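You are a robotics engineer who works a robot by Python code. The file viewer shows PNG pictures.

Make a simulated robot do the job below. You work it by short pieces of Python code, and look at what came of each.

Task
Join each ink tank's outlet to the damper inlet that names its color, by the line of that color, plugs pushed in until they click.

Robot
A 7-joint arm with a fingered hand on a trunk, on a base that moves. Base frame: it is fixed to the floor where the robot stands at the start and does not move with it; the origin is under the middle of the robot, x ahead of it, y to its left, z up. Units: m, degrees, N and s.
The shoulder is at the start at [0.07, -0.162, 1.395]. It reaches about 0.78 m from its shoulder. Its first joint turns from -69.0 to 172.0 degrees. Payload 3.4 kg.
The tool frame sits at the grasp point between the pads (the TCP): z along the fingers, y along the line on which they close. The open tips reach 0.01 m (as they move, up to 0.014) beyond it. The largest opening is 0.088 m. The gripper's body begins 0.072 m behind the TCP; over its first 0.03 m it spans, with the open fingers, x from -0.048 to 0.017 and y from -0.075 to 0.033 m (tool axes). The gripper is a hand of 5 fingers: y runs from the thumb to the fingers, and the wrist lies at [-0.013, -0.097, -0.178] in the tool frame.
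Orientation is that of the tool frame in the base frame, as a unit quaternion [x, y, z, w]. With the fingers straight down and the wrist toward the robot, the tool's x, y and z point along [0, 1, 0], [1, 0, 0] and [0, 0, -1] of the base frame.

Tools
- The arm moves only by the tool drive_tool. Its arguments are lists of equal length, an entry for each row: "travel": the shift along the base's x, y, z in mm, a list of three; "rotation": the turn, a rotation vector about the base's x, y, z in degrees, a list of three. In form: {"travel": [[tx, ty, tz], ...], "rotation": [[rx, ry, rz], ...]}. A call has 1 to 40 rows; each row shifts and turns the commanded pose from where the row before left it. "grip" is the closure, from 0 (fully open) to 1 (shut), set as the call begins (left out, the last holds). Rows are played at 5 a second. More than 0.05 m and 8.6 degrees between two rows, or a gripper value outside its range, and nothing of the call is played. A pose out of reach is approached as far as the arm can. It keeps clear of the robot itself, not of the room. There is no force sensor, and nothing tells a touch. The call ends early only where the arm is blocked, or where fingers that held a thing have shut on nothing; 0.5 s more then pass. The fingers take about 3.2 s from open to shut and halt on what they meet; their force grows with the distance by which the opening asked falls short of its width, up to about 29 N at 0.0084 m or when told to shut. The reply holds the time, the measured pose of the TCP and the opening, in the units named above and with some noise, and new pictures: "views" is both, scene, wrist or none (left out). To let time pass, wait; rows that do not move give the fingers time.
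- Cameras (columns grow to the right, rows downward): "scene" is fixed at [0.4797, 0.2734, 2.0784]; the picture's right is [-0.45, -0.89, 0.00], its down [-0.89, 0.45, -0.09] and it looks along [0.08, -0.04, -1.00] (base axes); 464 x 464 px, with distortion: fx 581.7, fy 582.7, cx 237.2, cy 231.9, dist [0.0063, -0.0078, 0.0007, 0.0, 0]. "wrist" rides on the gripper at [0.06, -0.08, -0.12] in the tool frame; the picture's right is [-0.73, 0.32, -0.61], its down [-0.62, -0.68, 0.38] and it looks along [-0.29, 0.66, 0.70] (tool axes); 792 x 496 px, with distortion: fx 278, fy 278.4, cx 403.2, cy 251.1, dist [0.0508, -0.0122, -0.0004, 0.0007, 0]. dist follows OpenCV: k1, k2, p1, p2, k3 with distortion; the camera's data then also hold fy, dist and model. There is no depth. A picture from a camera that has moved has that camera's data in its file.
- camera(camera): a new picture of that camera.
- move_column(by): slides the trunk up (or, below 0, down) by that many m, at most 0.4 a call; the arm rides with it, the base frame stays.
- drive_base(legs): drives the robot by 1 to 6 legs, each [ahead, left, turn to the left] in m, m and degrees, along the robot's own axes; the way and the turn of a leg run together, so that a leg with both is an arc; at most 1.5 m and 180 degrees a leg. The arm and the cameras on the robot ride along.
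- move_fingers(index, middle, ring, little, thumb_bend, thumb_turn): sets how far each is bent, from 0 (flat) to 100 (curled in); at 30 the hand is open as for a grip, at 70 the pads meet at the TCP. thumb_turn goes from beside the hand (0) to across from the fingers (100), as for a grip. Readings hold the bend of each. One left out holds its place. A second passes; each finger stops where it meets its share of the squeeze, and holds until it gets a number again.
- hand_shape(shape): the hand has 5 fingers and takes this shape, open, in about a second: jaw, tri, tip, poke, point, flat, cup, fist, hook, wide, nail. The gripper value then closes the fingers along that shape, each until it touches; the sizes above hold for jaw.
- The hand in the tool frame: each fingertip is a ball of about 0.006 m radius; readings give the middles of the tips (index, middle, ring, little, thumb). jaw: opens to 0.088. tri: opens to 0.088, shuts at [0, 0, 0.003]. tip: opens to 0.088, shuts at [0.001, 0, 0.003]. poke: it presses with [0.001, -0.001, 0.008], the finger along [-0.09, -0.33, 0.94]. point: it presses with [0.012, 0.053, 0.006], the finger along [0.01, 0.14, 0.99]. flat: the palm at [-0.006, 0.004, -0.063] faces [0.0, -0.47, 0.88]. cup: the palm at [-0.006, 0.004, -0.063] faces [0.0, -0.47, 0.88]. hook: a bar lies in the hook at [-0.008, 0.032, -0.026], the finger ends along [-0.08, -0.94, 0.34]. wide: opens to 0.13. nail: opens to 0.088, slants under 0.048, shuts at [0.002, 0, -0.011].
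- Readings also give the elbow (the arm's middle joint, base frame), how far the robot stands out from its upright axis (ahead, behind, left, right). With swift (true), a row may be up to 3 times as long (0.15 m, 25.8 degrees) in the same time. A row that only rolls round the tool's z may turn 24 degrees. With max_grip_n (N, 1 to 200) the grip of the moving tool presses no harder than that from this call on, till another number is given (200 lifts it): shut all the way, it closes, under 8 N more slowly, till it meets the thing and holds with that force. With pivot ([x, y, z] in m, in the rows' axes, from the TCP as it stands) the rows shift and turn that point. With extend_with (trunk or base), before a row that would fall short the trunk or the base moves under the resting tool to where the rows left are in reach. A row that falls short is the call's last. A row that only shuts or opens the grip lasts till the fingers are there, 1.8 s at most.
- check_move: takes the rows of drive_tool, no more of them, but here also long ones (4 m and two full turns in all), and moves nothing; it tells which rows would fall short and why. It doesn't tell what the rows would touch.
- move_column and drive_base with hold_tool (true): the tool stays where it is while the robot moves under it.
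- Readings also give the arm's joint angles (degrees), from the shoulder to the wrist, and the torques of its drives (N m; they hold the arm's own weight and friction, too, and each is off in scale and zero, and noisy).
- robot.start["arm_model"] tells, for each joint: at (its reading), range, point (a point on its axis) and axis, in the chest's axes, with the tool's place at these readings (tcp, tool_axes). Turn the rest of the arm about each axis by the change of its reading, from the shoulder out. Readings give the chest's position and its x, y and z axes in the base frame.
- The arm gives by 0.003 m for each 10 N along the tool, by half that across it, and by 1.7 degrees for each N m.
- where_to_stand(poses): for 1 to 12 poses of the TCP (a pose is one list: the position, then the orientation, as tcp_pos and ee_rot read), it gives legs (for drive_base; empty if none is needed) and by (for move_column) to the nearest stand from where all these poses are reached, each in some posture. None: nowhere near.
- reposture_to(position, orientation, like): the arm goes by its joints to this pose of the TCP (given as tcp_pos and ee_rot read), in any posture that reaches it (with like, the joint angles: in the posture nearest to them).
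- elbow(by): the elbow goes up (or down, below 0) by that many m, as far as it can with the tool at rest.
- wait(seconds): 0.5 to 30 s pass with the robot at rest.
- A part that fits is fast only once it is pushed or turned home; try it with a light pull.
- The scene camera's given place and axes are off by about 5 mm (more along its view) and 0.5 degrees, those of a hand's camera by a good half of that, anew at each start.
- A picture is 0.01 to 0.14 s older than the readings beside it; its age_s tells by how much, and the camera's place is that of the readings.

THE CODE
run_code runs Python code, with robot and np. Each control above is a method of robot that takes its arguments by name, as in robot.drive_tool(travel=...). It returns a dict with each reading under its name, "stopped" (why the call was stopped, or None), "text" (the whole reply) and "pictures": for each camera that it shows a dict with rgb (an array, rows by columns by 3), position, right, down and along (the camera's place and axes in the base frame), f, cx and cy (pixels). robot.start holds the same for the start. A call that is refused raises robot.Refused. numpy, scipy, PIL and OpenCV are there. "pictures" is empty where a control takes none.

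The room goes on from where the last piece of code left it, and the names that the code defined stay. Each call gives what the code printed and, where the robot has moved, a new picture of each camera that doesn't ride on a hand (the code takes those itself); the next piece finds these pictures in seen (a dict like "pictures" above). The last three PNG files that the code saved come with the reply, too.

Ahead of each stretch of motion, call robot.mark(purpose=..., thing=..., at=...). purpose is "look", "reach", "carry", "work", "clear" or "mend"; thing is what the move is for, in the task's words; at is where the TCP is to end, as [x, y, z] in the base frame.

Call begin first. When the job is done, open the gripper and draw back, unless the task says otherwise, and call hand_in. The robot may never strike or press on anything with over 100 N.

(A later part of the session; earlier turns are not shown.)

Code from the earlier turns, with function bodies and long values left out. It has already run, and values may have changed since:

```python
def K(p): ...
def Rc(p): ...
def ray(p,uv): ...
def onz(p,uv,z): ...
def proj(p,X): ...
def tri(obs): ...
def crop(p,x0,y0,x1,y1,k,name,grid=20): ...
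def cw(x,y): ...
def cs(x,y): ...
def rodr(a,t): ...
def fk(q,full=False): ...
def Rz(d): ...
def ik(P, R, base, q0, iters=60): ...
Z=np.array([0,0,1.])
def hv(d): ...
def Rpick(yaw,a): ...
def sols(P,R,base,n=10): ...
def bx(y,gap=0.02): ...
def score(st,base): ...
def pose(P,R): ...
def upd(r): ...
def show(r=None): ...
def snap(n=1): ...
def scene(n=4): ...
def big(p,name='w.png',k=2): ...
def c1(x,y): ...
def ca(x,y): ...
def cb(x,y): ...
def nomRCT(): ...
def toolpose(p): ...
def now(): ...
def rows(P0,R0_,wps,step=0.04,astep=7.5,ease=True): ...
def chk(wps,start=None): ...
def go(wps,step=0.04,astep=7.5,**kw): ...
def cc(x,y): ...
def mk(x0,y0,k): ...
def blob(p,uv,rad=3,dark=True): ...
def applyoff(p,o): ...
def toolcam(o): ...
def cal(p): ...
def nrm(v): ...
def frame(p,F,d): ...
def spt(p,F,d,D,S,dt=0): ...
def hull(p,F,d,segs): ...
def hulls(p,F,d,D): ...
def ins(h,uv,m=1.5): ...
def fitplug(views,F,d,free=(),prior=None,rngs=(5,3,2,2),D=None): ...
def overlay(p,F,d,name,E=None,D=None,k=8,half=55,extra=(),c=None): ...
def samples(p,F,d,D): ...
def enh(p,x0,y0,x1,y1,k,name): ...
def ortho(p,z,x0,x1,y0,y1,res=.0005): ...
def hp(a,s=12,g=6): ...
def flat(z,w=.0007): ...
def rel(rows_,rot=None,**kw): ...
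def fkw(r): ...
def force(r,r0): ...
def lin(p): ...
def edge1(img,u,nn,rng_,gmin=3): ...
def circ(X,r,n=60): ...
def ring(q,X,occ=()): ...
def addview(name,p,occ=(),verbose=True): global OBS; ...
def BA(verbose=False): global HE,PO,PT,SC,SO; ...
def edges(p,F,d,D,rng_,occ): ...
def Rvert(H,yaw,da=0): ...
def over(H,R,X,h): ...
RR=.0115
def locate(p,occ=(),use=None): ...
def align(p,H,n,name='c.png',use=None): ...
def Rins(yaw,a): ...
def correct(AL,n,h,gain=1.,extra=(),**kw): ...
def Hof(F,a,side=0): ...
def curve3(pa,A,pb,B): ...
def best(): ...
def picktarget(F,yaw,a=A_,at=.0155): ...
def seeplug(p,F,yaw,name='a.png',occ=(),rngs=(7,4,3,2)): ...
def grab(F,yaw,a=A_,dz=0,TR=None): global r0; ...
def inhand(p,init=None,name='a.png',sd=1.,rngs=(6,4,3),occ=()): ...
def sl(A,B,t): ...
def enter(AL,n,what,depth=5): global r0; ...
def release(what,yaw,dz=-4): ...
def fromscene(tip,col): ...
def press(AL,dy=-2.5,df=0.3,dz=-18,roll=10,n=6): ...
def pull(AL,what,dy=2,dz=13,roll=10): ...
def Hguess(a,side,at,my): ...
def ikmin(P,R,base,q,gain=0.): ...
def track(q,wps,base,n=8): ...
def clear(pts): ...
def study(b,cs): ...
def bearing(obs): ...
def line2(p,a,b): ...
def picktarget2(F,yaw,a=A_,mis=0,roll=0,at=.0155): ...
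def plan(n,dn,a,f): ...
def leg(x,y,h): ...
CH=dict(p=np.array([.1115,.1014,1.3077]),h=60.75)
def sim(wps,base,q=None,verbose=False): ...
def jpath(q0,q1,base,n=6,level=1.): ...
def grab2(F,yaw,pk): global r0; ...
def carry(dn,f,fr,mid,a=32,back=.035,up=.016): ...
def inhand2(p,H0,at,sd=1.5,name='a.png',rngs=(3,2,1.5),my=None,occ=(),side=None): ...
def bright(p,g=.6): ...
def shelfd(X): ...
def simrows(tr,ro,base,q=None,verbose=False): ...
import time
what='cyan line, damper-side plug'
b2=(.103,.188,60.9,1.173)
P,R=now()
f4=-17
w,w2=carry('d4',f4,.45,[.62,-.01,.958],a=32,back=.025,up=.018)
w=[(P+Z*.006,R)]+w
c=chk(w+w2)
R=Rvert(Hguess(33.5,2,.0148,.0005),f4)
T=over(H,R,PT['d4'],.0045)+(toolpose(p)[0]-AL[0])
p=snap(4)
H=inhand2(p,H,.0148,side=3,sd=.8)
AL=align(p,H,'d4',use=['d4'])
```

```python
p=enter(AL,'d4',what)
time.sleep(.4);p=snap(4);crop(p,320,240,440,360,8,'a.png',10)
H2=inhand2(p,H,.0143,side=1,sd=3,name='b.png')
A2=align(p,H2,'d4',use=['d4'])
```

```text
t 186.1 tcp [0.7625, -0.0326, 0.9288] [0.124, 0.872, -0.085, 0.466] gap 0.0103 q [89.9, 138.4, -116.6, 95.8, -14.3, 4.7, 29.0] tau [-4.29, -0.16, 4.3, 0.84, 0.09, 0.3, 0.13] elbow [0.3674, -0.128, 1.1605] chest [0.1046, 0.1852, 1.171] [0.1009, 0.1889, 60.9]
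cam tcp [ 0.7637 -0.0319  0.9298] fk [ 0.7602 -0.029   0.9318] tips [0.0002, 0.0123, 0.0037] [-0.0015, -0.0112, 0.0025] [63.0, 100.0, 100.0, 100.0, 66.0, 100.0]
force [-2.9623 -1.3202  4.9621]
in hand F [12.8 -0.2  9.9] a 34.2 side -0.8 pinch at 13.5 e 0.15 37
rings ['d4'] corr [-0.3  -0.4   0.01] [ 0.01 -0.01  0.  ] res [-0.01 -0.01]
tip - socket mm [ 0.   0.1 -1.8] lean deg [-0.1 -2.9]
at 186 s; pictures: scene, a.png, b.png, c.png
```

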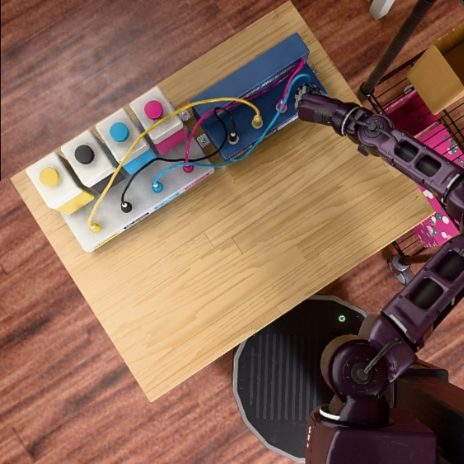

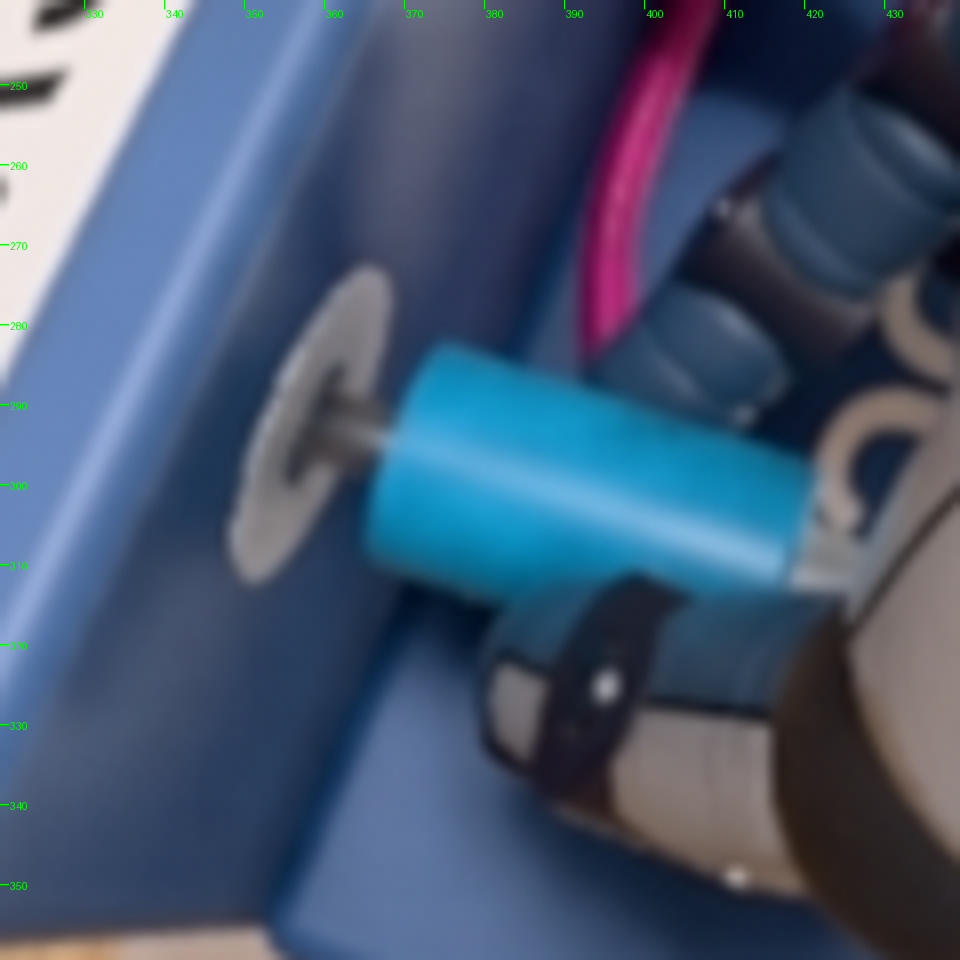

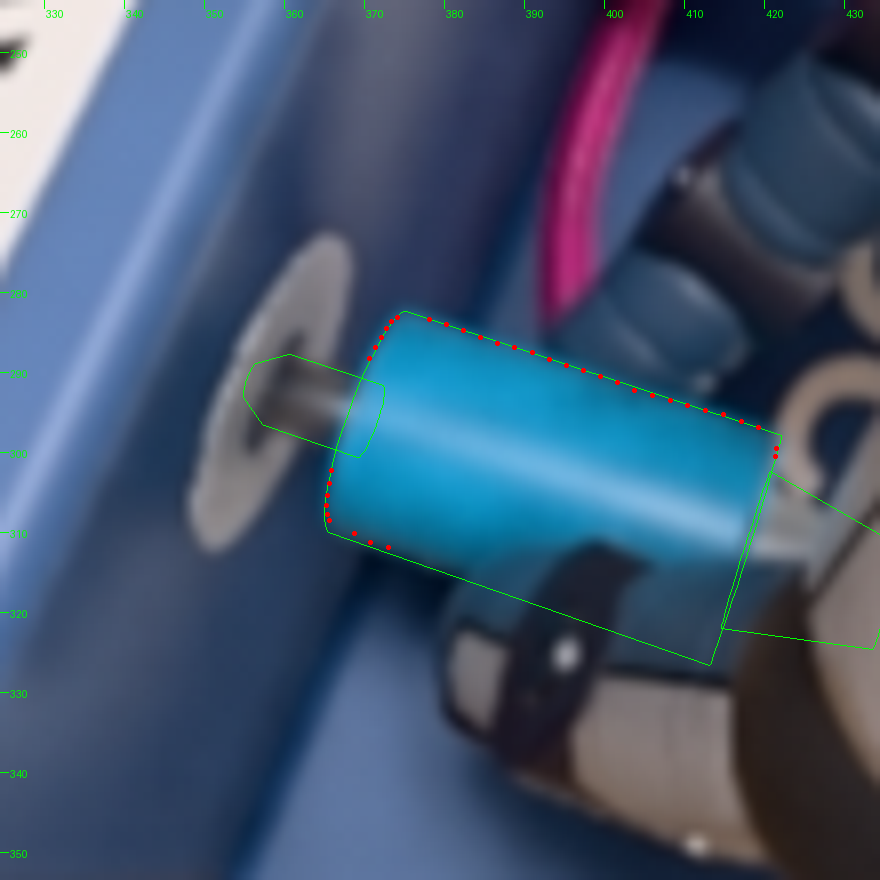

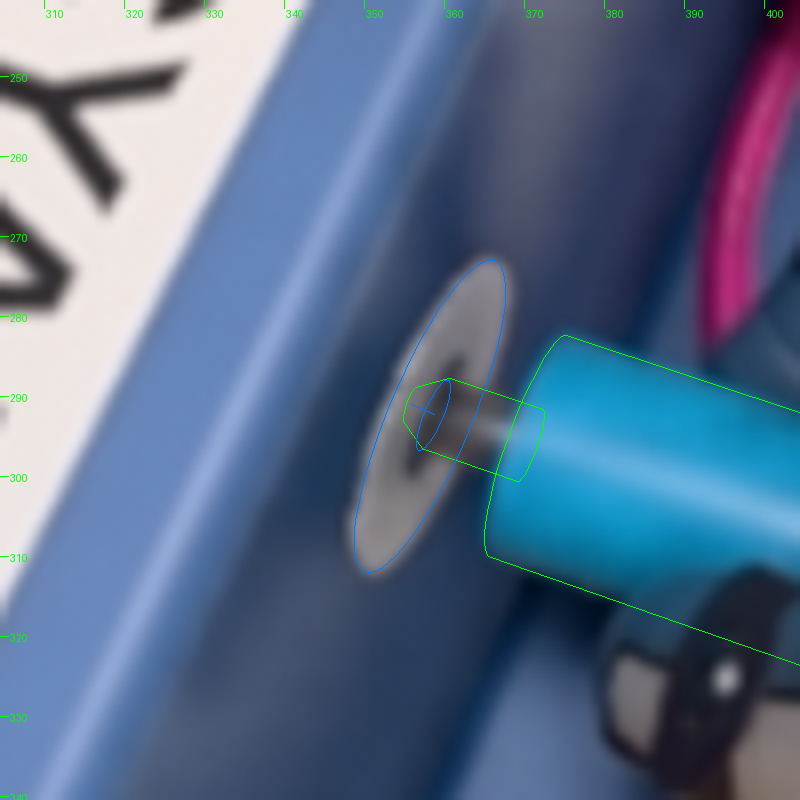

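```python
p=press(AL,dy=-3.5,df=.5,dz=-18.5,roll=9)
```

```text
t 187.9 tcp [0.7611, -0.0345, 0.9177] [0.16, 0.863, -0.011, 0.479] gap 0.0091 q [103.0, 142.3, -118.8, 89.6, -14.3, 14.0, 25.8] tau [-4.93, -0.09, -1.65, -0.17, -0.33, -0.07, 0.23] elbow [0.3523, -0.1221, 1.1101] chest [0.1012, 0.1861, 1.172] [0.1009, 0.1889, 60.9]
cam tcp [ 0.7623 -0.0345  0.9175] fk [ 0.7618 -0.0314  0.9181] tips [-0.0001, 0.0126, 0.0032] [-0.0062, -0.0089, 0.0011] [63.0, 100.0, 100.0, 100.0, 66.0, 100.0]
force [-8.4004 -2.455  20.1258]
at 188 s; pictures: scene, a.png
```

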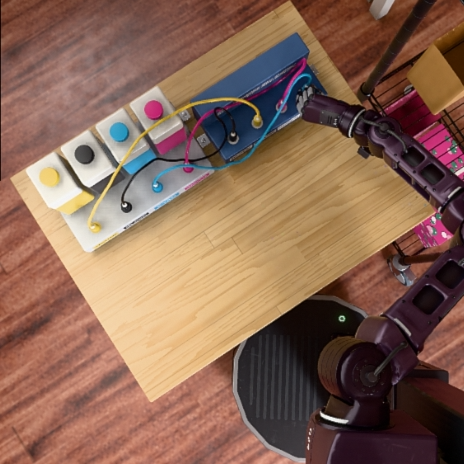

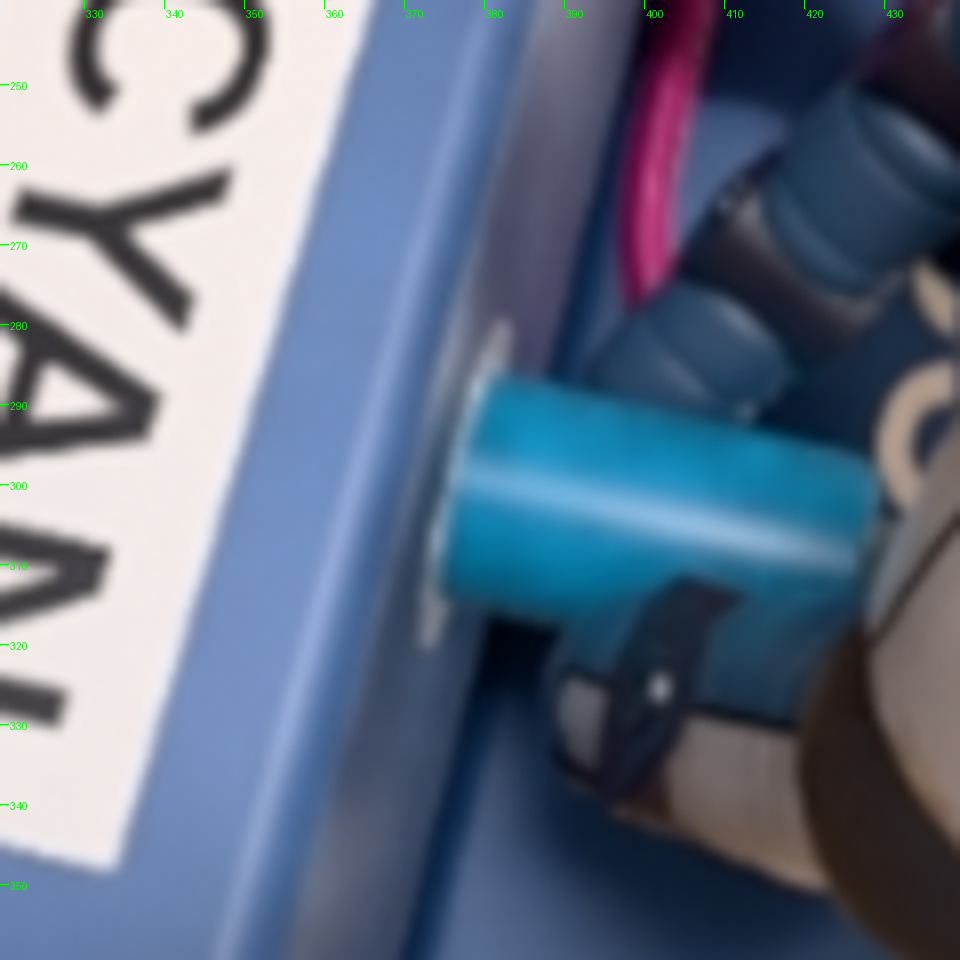

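```python
p=pull(AL,what,dy=1.5,dz=15.5,roll=7)
Pn,Rn=now()
for w in [[(Pn-hv(f4)*.03+Z*.002,Rn),(Pn-hv(f4)*.07+Z*.03,Rn),(np.array([.64,.06,1.0]),Rins(-28,40))],
          [(Pn-hv(f4)*.03+Z*.002,Rn),(Pn-hv(f4-15)*.07+Z*.025,Rins(f4-4,36)),(np.array([.65,.10,1.0]),Rins(-25,42))],
          [(Pn-hv(f4)*.03+Z*.002,Rn),(Pn-hv(f4-15)*.07+Z*.025,Rins(f4-4,38)),(np.array([.63,.10,1.01]),Rins(-28,50))]]:
    sim(w,b2);chk(w)
```

```text
t 189.1 tcp [0.765, -0.036, 0.9224] [0.132, 0.872, -0.067, 0.466] gap 0.009 q [93.2, 139.3, -117.4, 94.0, -14.1, 7.5, 28.1] tau [-3.75, 0.14, 9.26, 0.47, 0.0, -0.64, -0.13] elbow [0.3632, -0.1273, 1.1462] chest [0.1057, 0.1844, 1.1721] [0.1009, 0.1889, 60.9]
cam tcp [ 0.7655 -0.0342  0.9232] fk [ 0.7602 -0.0303  0.9273] tips [0.001, 0.0115, 0.0026] [-0.0011, -0.0104, 0.0021] [64.0, 100.0, 100.0, 100.0, 66.0, 100.0]
force [-5.0559  0.4238 -5.8131]
margin -36.5 max step 11 end [  61.  147. -104.  140.   -9.  -30.   49.] elbow [ 0.34 -0.11  1.28] post 0.115 shelf 0.144 cam z 0.942
every row is in reach
fingertips at the last pose, as now bent (base frame): [[0.645, 0.069, 1.0], [0.608, 0.073, 1.039], [0.61, 0.069, 1.054], [0.613, 0.068, 1.064], [0.635, 0.049, 1.002]]
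margin 2.0 max step 12 end [ 62. 142. -99. 140.   2. -33.  42.] elbow [ 0.36 -0.11  1.28] post 0.121 shelf 0.148 cam z 0.942
every row is in reach
fingertips at the last pose, as now bent (base frame): [[0.654, 0.109, 1.0], [0.618, 0.111, 1.04], [0.622, 0.107, 1.055], [0.625, 0.106, 1.065], [0.646, 0.089, 1.002]]
margin 1.3 max step 11 end [ 53. 146. -93. 142.  10. -27.  48.] elbow [ 0.35 -0.09  1.32] post 0.124 shelf 0.145 cam z 0.942
every row is in reach
fingertips at the last pose, as now bent (base frame): [[0.634, 0.109, 1.01], [0.604, 0.11, 1.055], [0.609, 0.105, 1.068], [0.613, 0.103, 1.078], [0.625, 0.089, 1.012]]
at 189 s; pictures: scene, b.png
```

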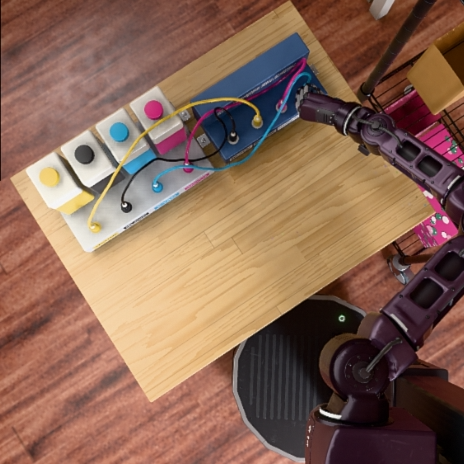

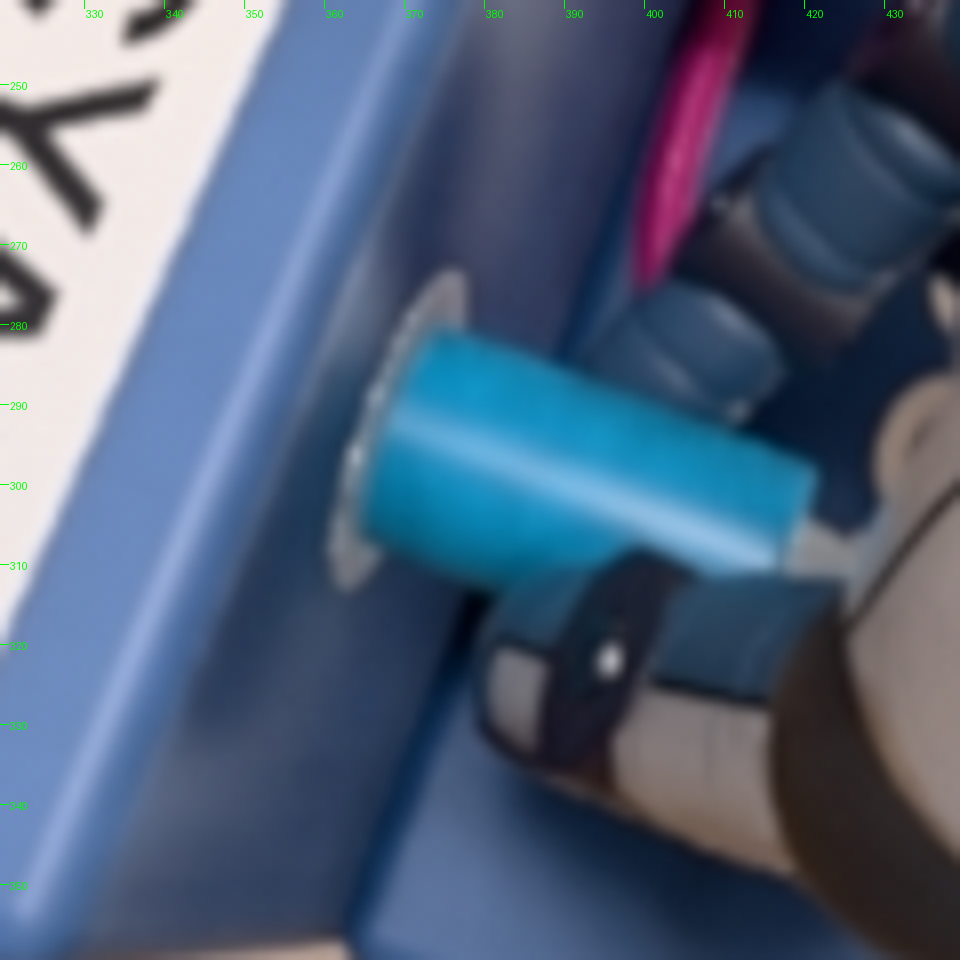

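```python
end=(np.array([.64,.125,1.0]),Rins(-30,45))
def bk():
    P,R=now();return [(P-hv(f4)*.03+Z*.006,R),(P-hv(f4-15)*.07+Z*.028,Rins(f4-4,37))]
sim(bk()+[end],b2);c=chk(bk()+[end])
if 'would fall short' not in c['text']:
    release(what,f4)
    robot.mark(purpose='clear',thing=what,at=end[0].tolist())
    p1=go(bk(),step=.03);big(p1,'b.png')
    s=scene(3);crop(s,170,50,370,200,6,'c.png',20)
```

```text
margin -9.8 max step 11 end [ 59. 137. -94. 144.  10. -44.  45.] elbow [ 0.39 -0.1   1.28] post 0.122 shelf 0.149 cam z 0.944
would fall short: row 3 (row 3: joint 4 at its end (1 is at the shoulder); short by 0.013 m and 1.0 degrees; the last pose is in reach with the trunk moved by 0.05 m; with extend_with the robot looks for a place from which the rows are in reach)
fingertips at the last pose, as now bent (base frame): [[0.645, 0.134, 1.0], [0.611, 0.138, 1.042], [0.615, 0.133, 1.056], [0.618, 0.131, 1.066], [0.635, 0.114, 1.002]]
at 189 s; pictures: scene
```

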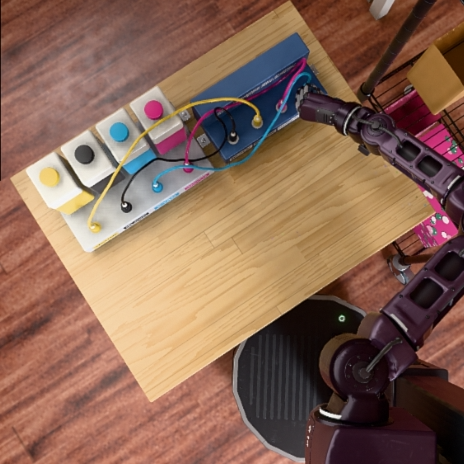

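```python
for e_ in [([.65,.10,1.0],-28,44),([.62,.06,1.0],-48,50),([.61,.06,1.0],-55,55),([.62,.08,1.0],-45,60),([.60,.08,1.0],-55,65)]:
    print(e_);sim(bk()+[(np.array(e_[0]),Rins(e_[1],e_[2]))],b2)
```

```text
([0.65, 0.1, 1.0], -28, 44)
margin 2.4 max step 12 end [ 60. 141. -97. 141.   6. -35.  44.] elbow [ 0.37 -0.1   1.28] post 0.122 shelf 0.148 cam z 0.944
([0.62, 0.06, 1.0], -48, 50)
margin -15.3 max step 12 end [ 57. 145. -95. 144.  16. -48.  53.] elbow [ 0.36 -0.1   1.3 ] post 0.123 shelf 0.145 cam z 0.944
([0.61, 0.06, 1.0], -55, 55)
margin -22.7 max step 12 end [ 55. 145. -92. 144.  23. -50.  58.] elbow [ 0.36 -0.09  1.31] post 0.123 shelf 0.145 cam z 0.944
([0.62, 0.08, 1.0], -45, 60)
margin 1.5 max step 12 end [ 50. 146. -90. 142.  24. -33.  56.] elbow [ 0.36 -0.08  1.33] post 0.123 shelf 0.145 cam z 0.944
([0.6, 0.08, 1.0], -55, 65)
margin -10.9 max step 11 end [ 50. 147. -88. 144.  31. -39.  62.] elbow [ 0.36 -0.08  1.33] post 0.123 shelf 0.145 cam z 0.944
at 189 s; pictures: none, as the robot has not moved
```

```python
end=(np.array([.64,.09,1.0]),Rins(-34,51))
sim(bk()+[end],b2);c=chk(bk()+[end])
if 'would fall short' not in c['text']:
    release(what,f4)
    robot.mark(purpose='clear',thing=what,at=end[0].tolist())
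    p1=go(bk(),step=.03);big(p1,'b.png')
    s=scene(3);crop(s,170,50,370,200,6,'c.png',20)
```

```text
margin 2.7 max step 12 end [ 55. 143. -93. 140.  14. -33.  49.] elbow [ 0.37 -0.09  1.31] post 0.123 shelf 0.146 cam z 0.944
every row is in reach
fingertips at the last pose, as now bent (base frame): [[0.645, 0.098, 1.0], [0.616, 0.102, 1.045], [0.62, 0.096, 1.059], [0.625, 0.094, 1.068], [0.634, 0.08, 1.002]]
t 190.4 tcp [0.7635, -0.0357, 0.9222] [0.132, 0.872, -0.067, 0.467] gap 0.0332 q [94.0, 139.4, -117.9, 93.8, -14.3, 7.3, 27.8] tau [-4.56, -0.75, 5.51, 1.05, 0.08, 0.09, 0.06] elbow [0.3656, -0.1271, 1.1446] chest [0.1055, 0.1849, 1.172] [0.1009, 0.1889, 60.9]
3 rows; err mm [-0.6  1.1  1.6] deg [-0.48 -0.07  0.17]
t 192.2 tcp [0.7037, 0.0013, 0.9508] [0.16, 0.88, -0.084, 0.44] gap 0.0332 q [80.3, 145.0, -113.7, 116.5, -9.2, -8.9, 31.7] tau [-4.82, 3.09, 5.23, 1.08, -0.06, 0.11, 0.07] elbow [0.3351, -0.1372, 1.2022] chest [0.1053, 0.1849, 1.172] [0.1009, 0.1889, 60.9]
at 192 s; pictures: scene, b.png, c.png
```

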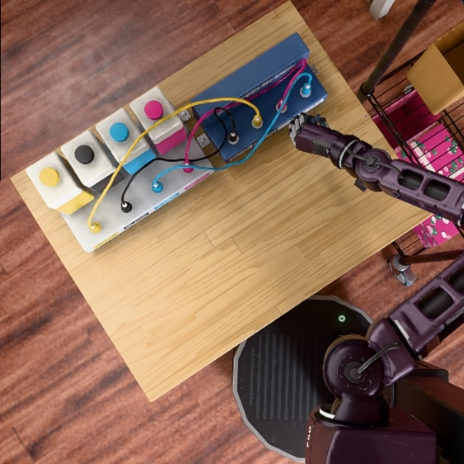

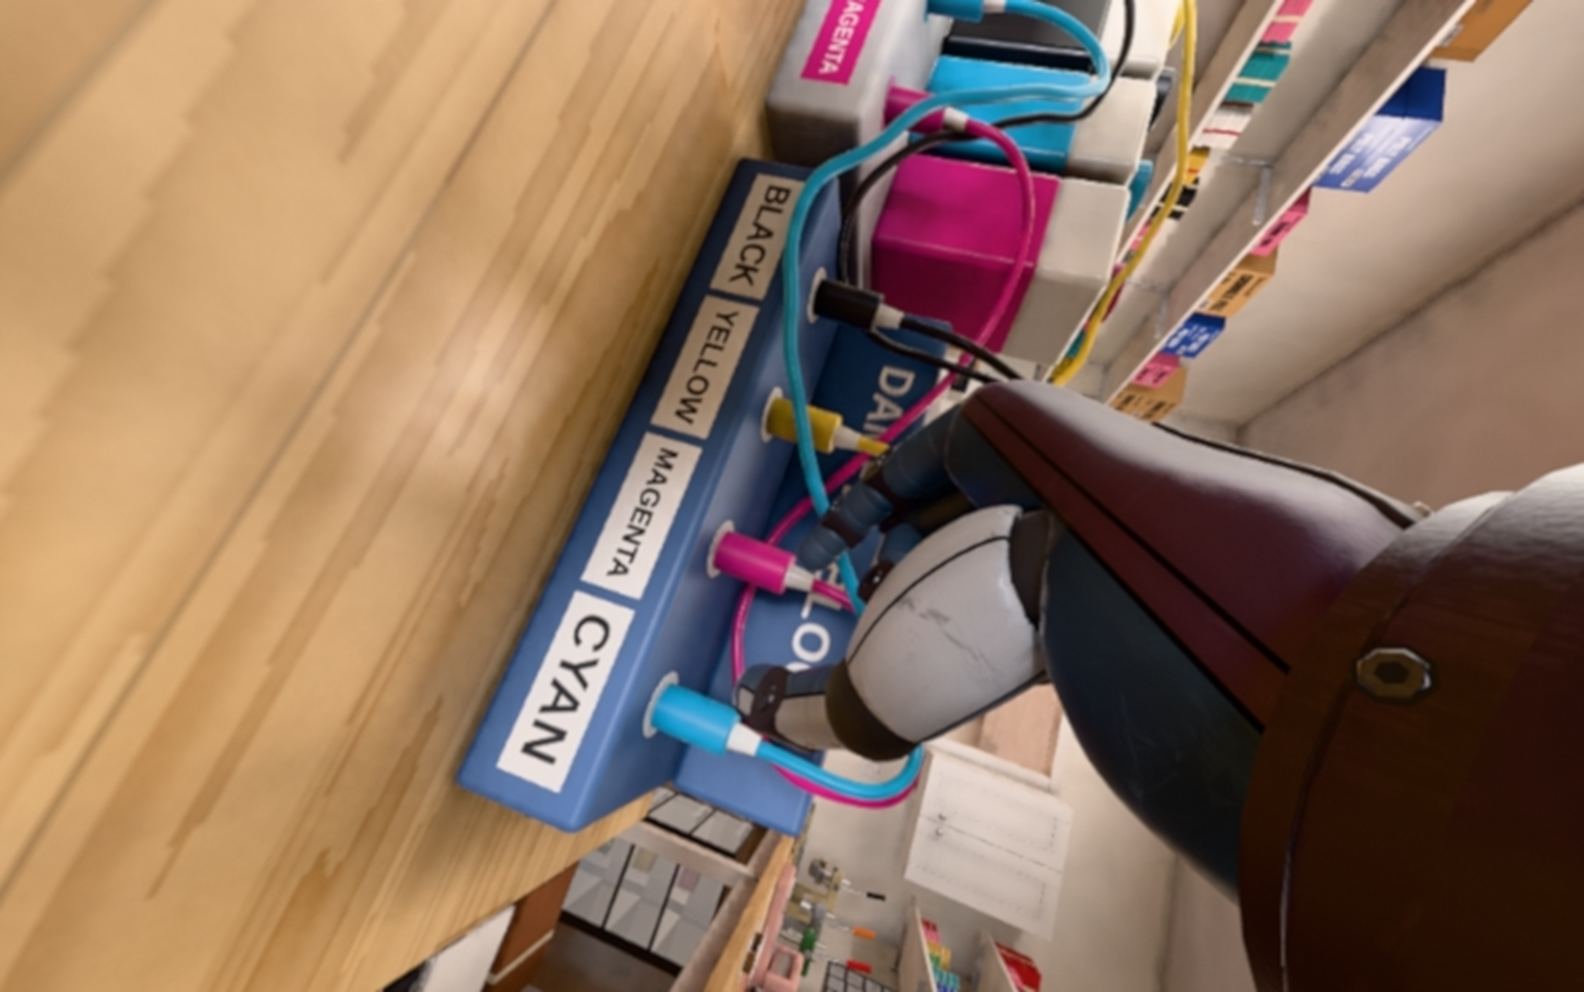

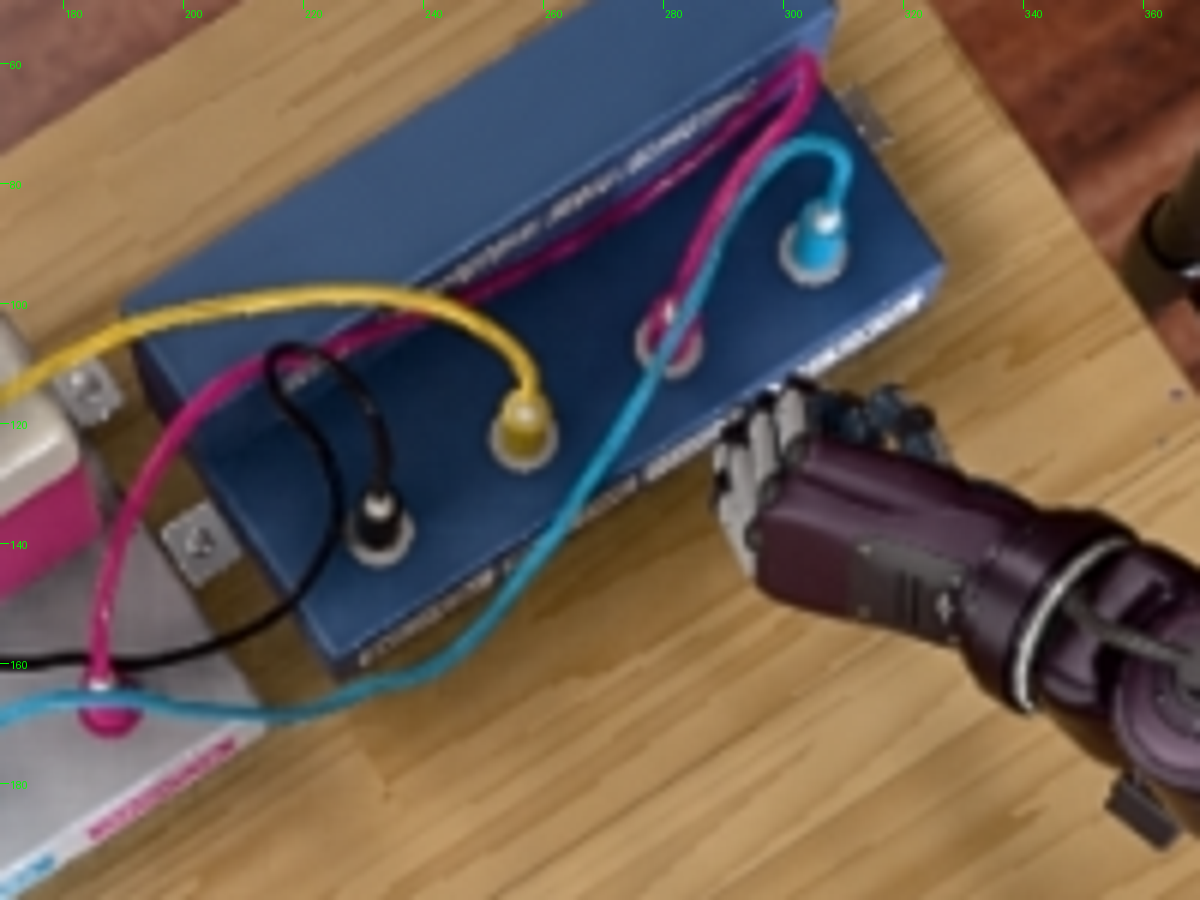

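```python
c=chk([end])
if 'would fall short' not in c['text']:
    p=go([end],step=.018,grip=0.0)
time.sleep(1.0);p=snap(5);big(p,'b.png')
q=cal(p);print(list(PT))
from PIL import Image,ImageDraw
tiles=[]
for n in PT:
    overlay(q,PT[n],-Z,'t.png',extra=[circ(PT[n],RR)],c=proj(q,PT[n]+Z*.012)[0],half=32);tiles.append(Image.open('t.png').convert('RGB').resize((400,400)))
im=Image.new('RGB',(1600,800))
for i,t in enumerate(tiles[:8]):im.paste(t,(i%4*400,i//4*400))
big(p,'b.png');im.save('a.png')
s=scene(4);crop(s,10,20,350,270,4,'c.png',50)
```

```text
every row is in reach
fingertips at the last pose, as now bent (base frame): [[0.655, 0.105, 0.995], [0.622, 0.096, 1.034], [0.626, 0.09, 1.048], [0.629, 0.087, 1.058], [0.628, 0.067, 0.997]]
8 rows; err mm [ 0.8 -0.5 -0.3] deg [-0.11 -0.01 -0.25]
t 194.1 tcp [0.6393, 0.0882, 0.9977] [0.278, 0.901, -0.098, 0.319] gap 0.088 q [55.0, 143.0, -93.0, 141.9, 14.4, -34.4, 47.9] tau [-2.37, 7.3, 3.8, 0.33, -0.37, -0.04, 0.08] elbow [0.3684, -0.0966, 1.301] chest [0.1052, 0.1855, 1.1716] [0.1009, 0.1889, 60.9]
['c', 'ccol', 'cl3', 'd1', 'd2', 'd3', 'd4', 'k', 'kcol', 'kl1', 'kl3', 'ktip', 'm', 'mcol', 'mtip', 's1', 's2', 's3', 's4', 'tfl', 'y', 'yl1', 'yl2']
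at 194 s; pictures: scene, b.png, a.png, c.png
```

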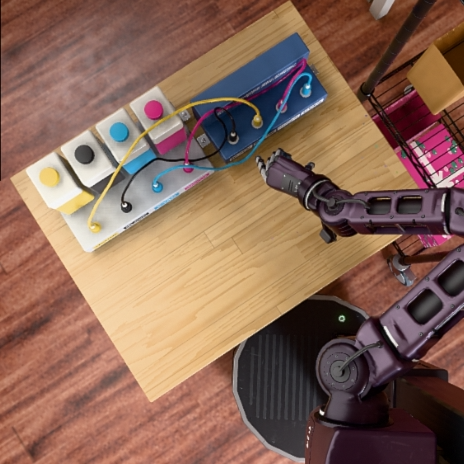

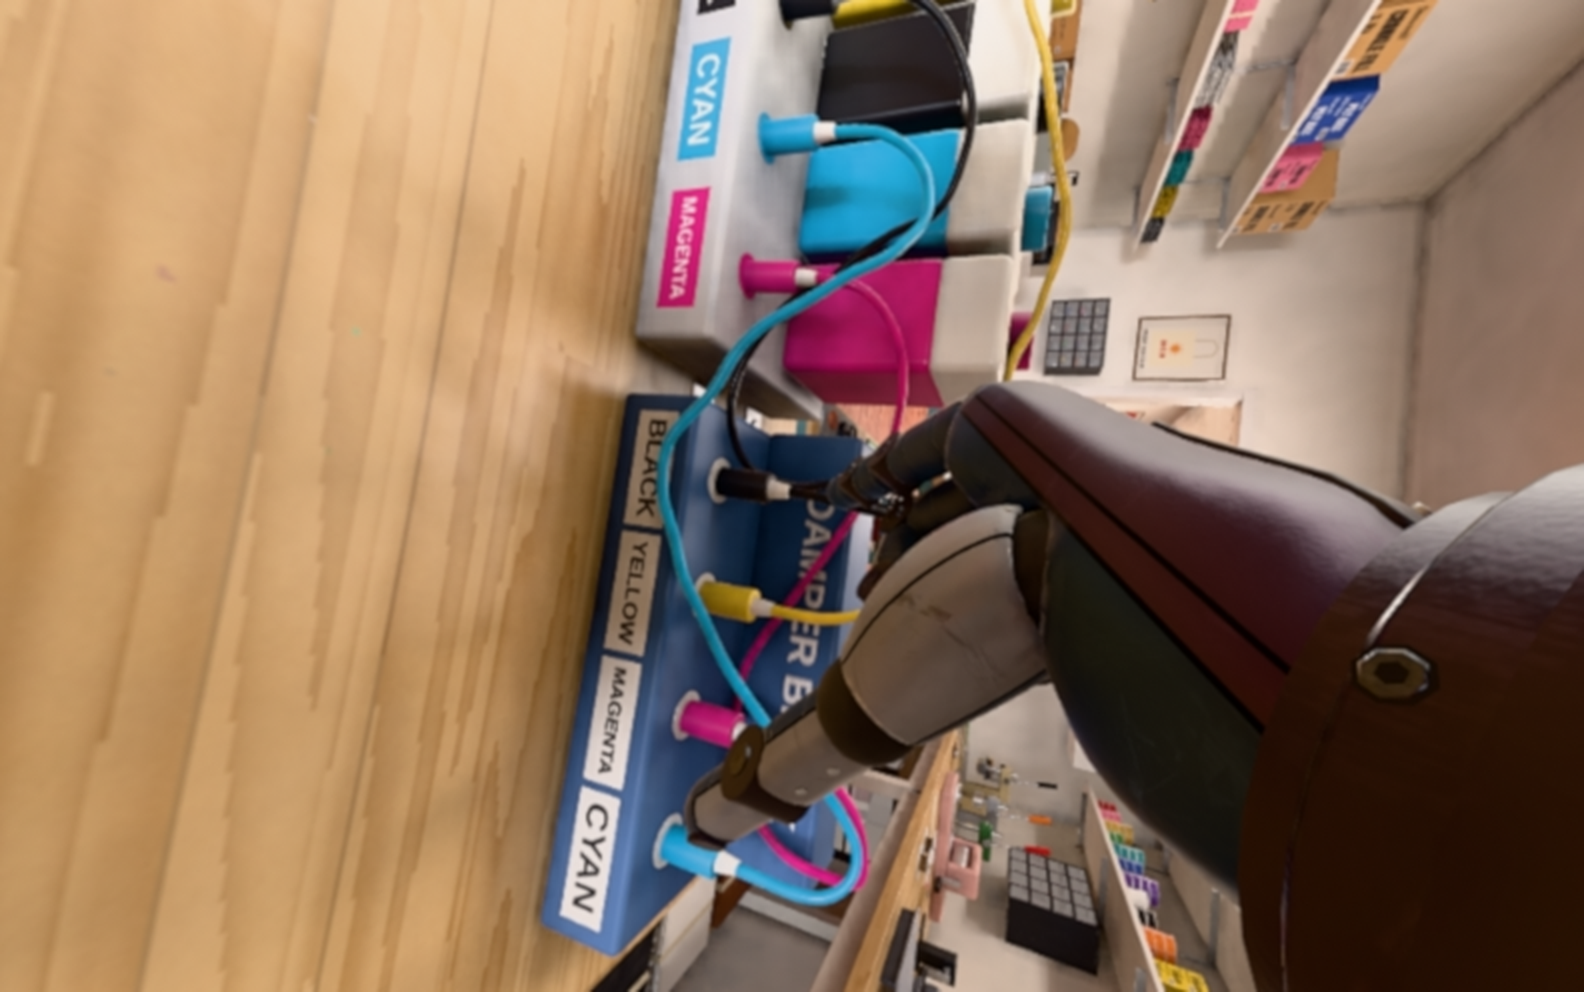

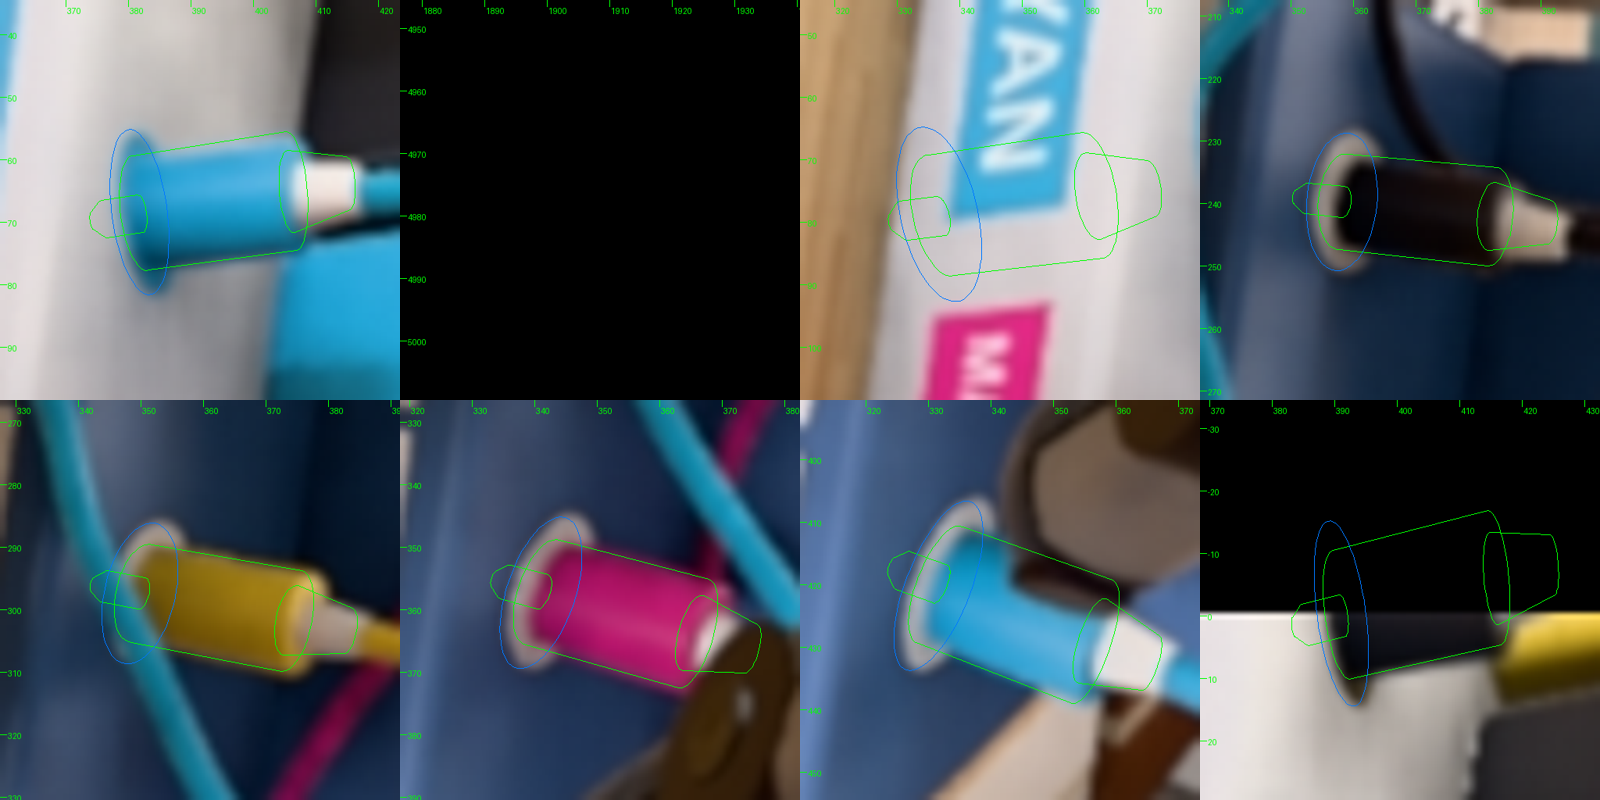

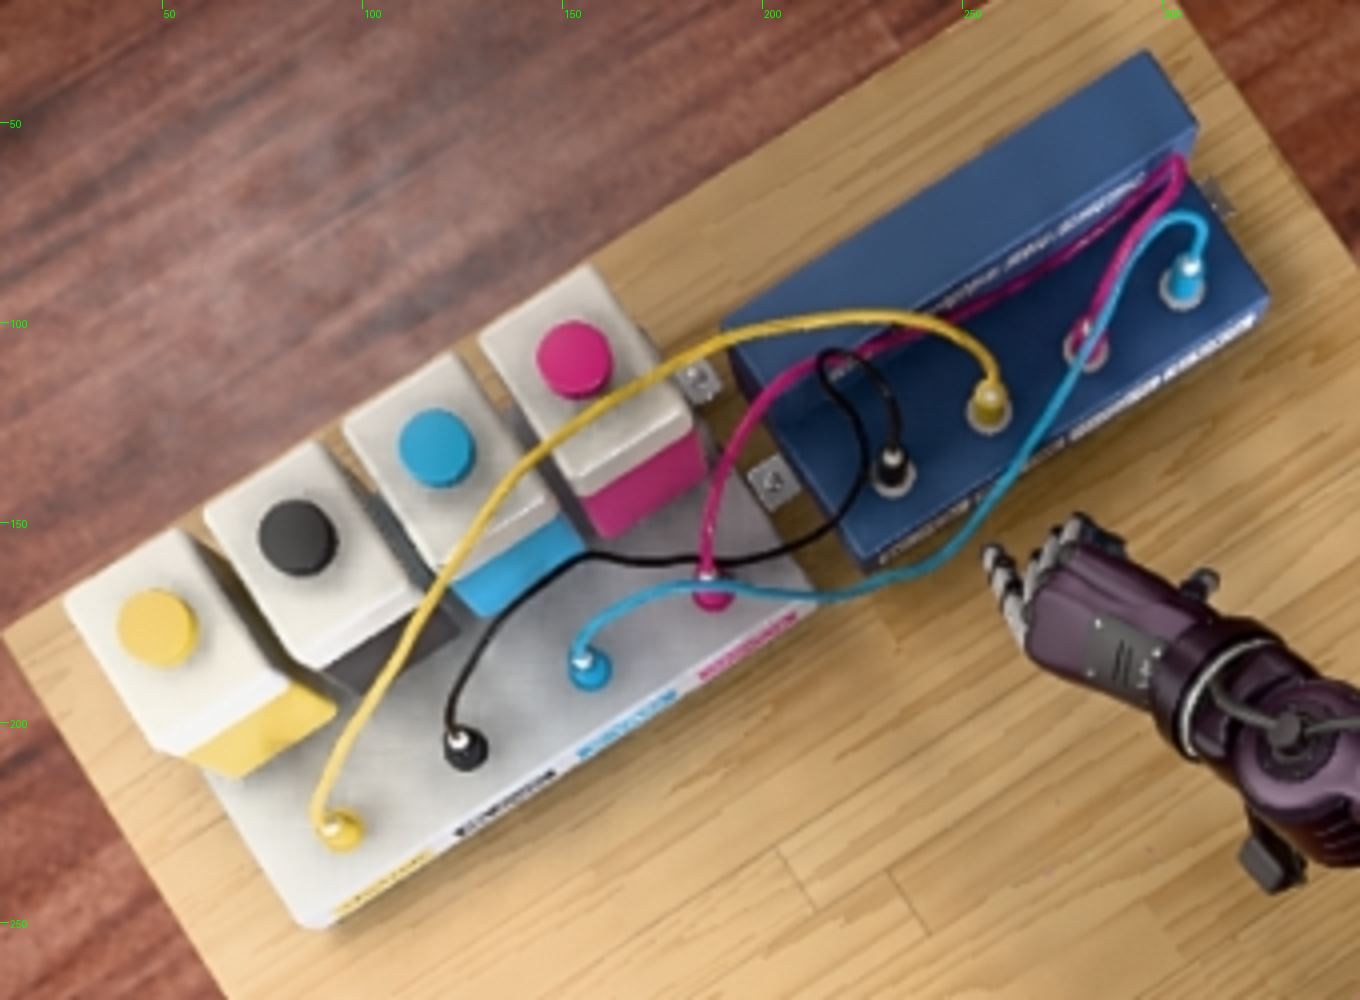

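Request:
hand_in()

```text
Handed in.
```

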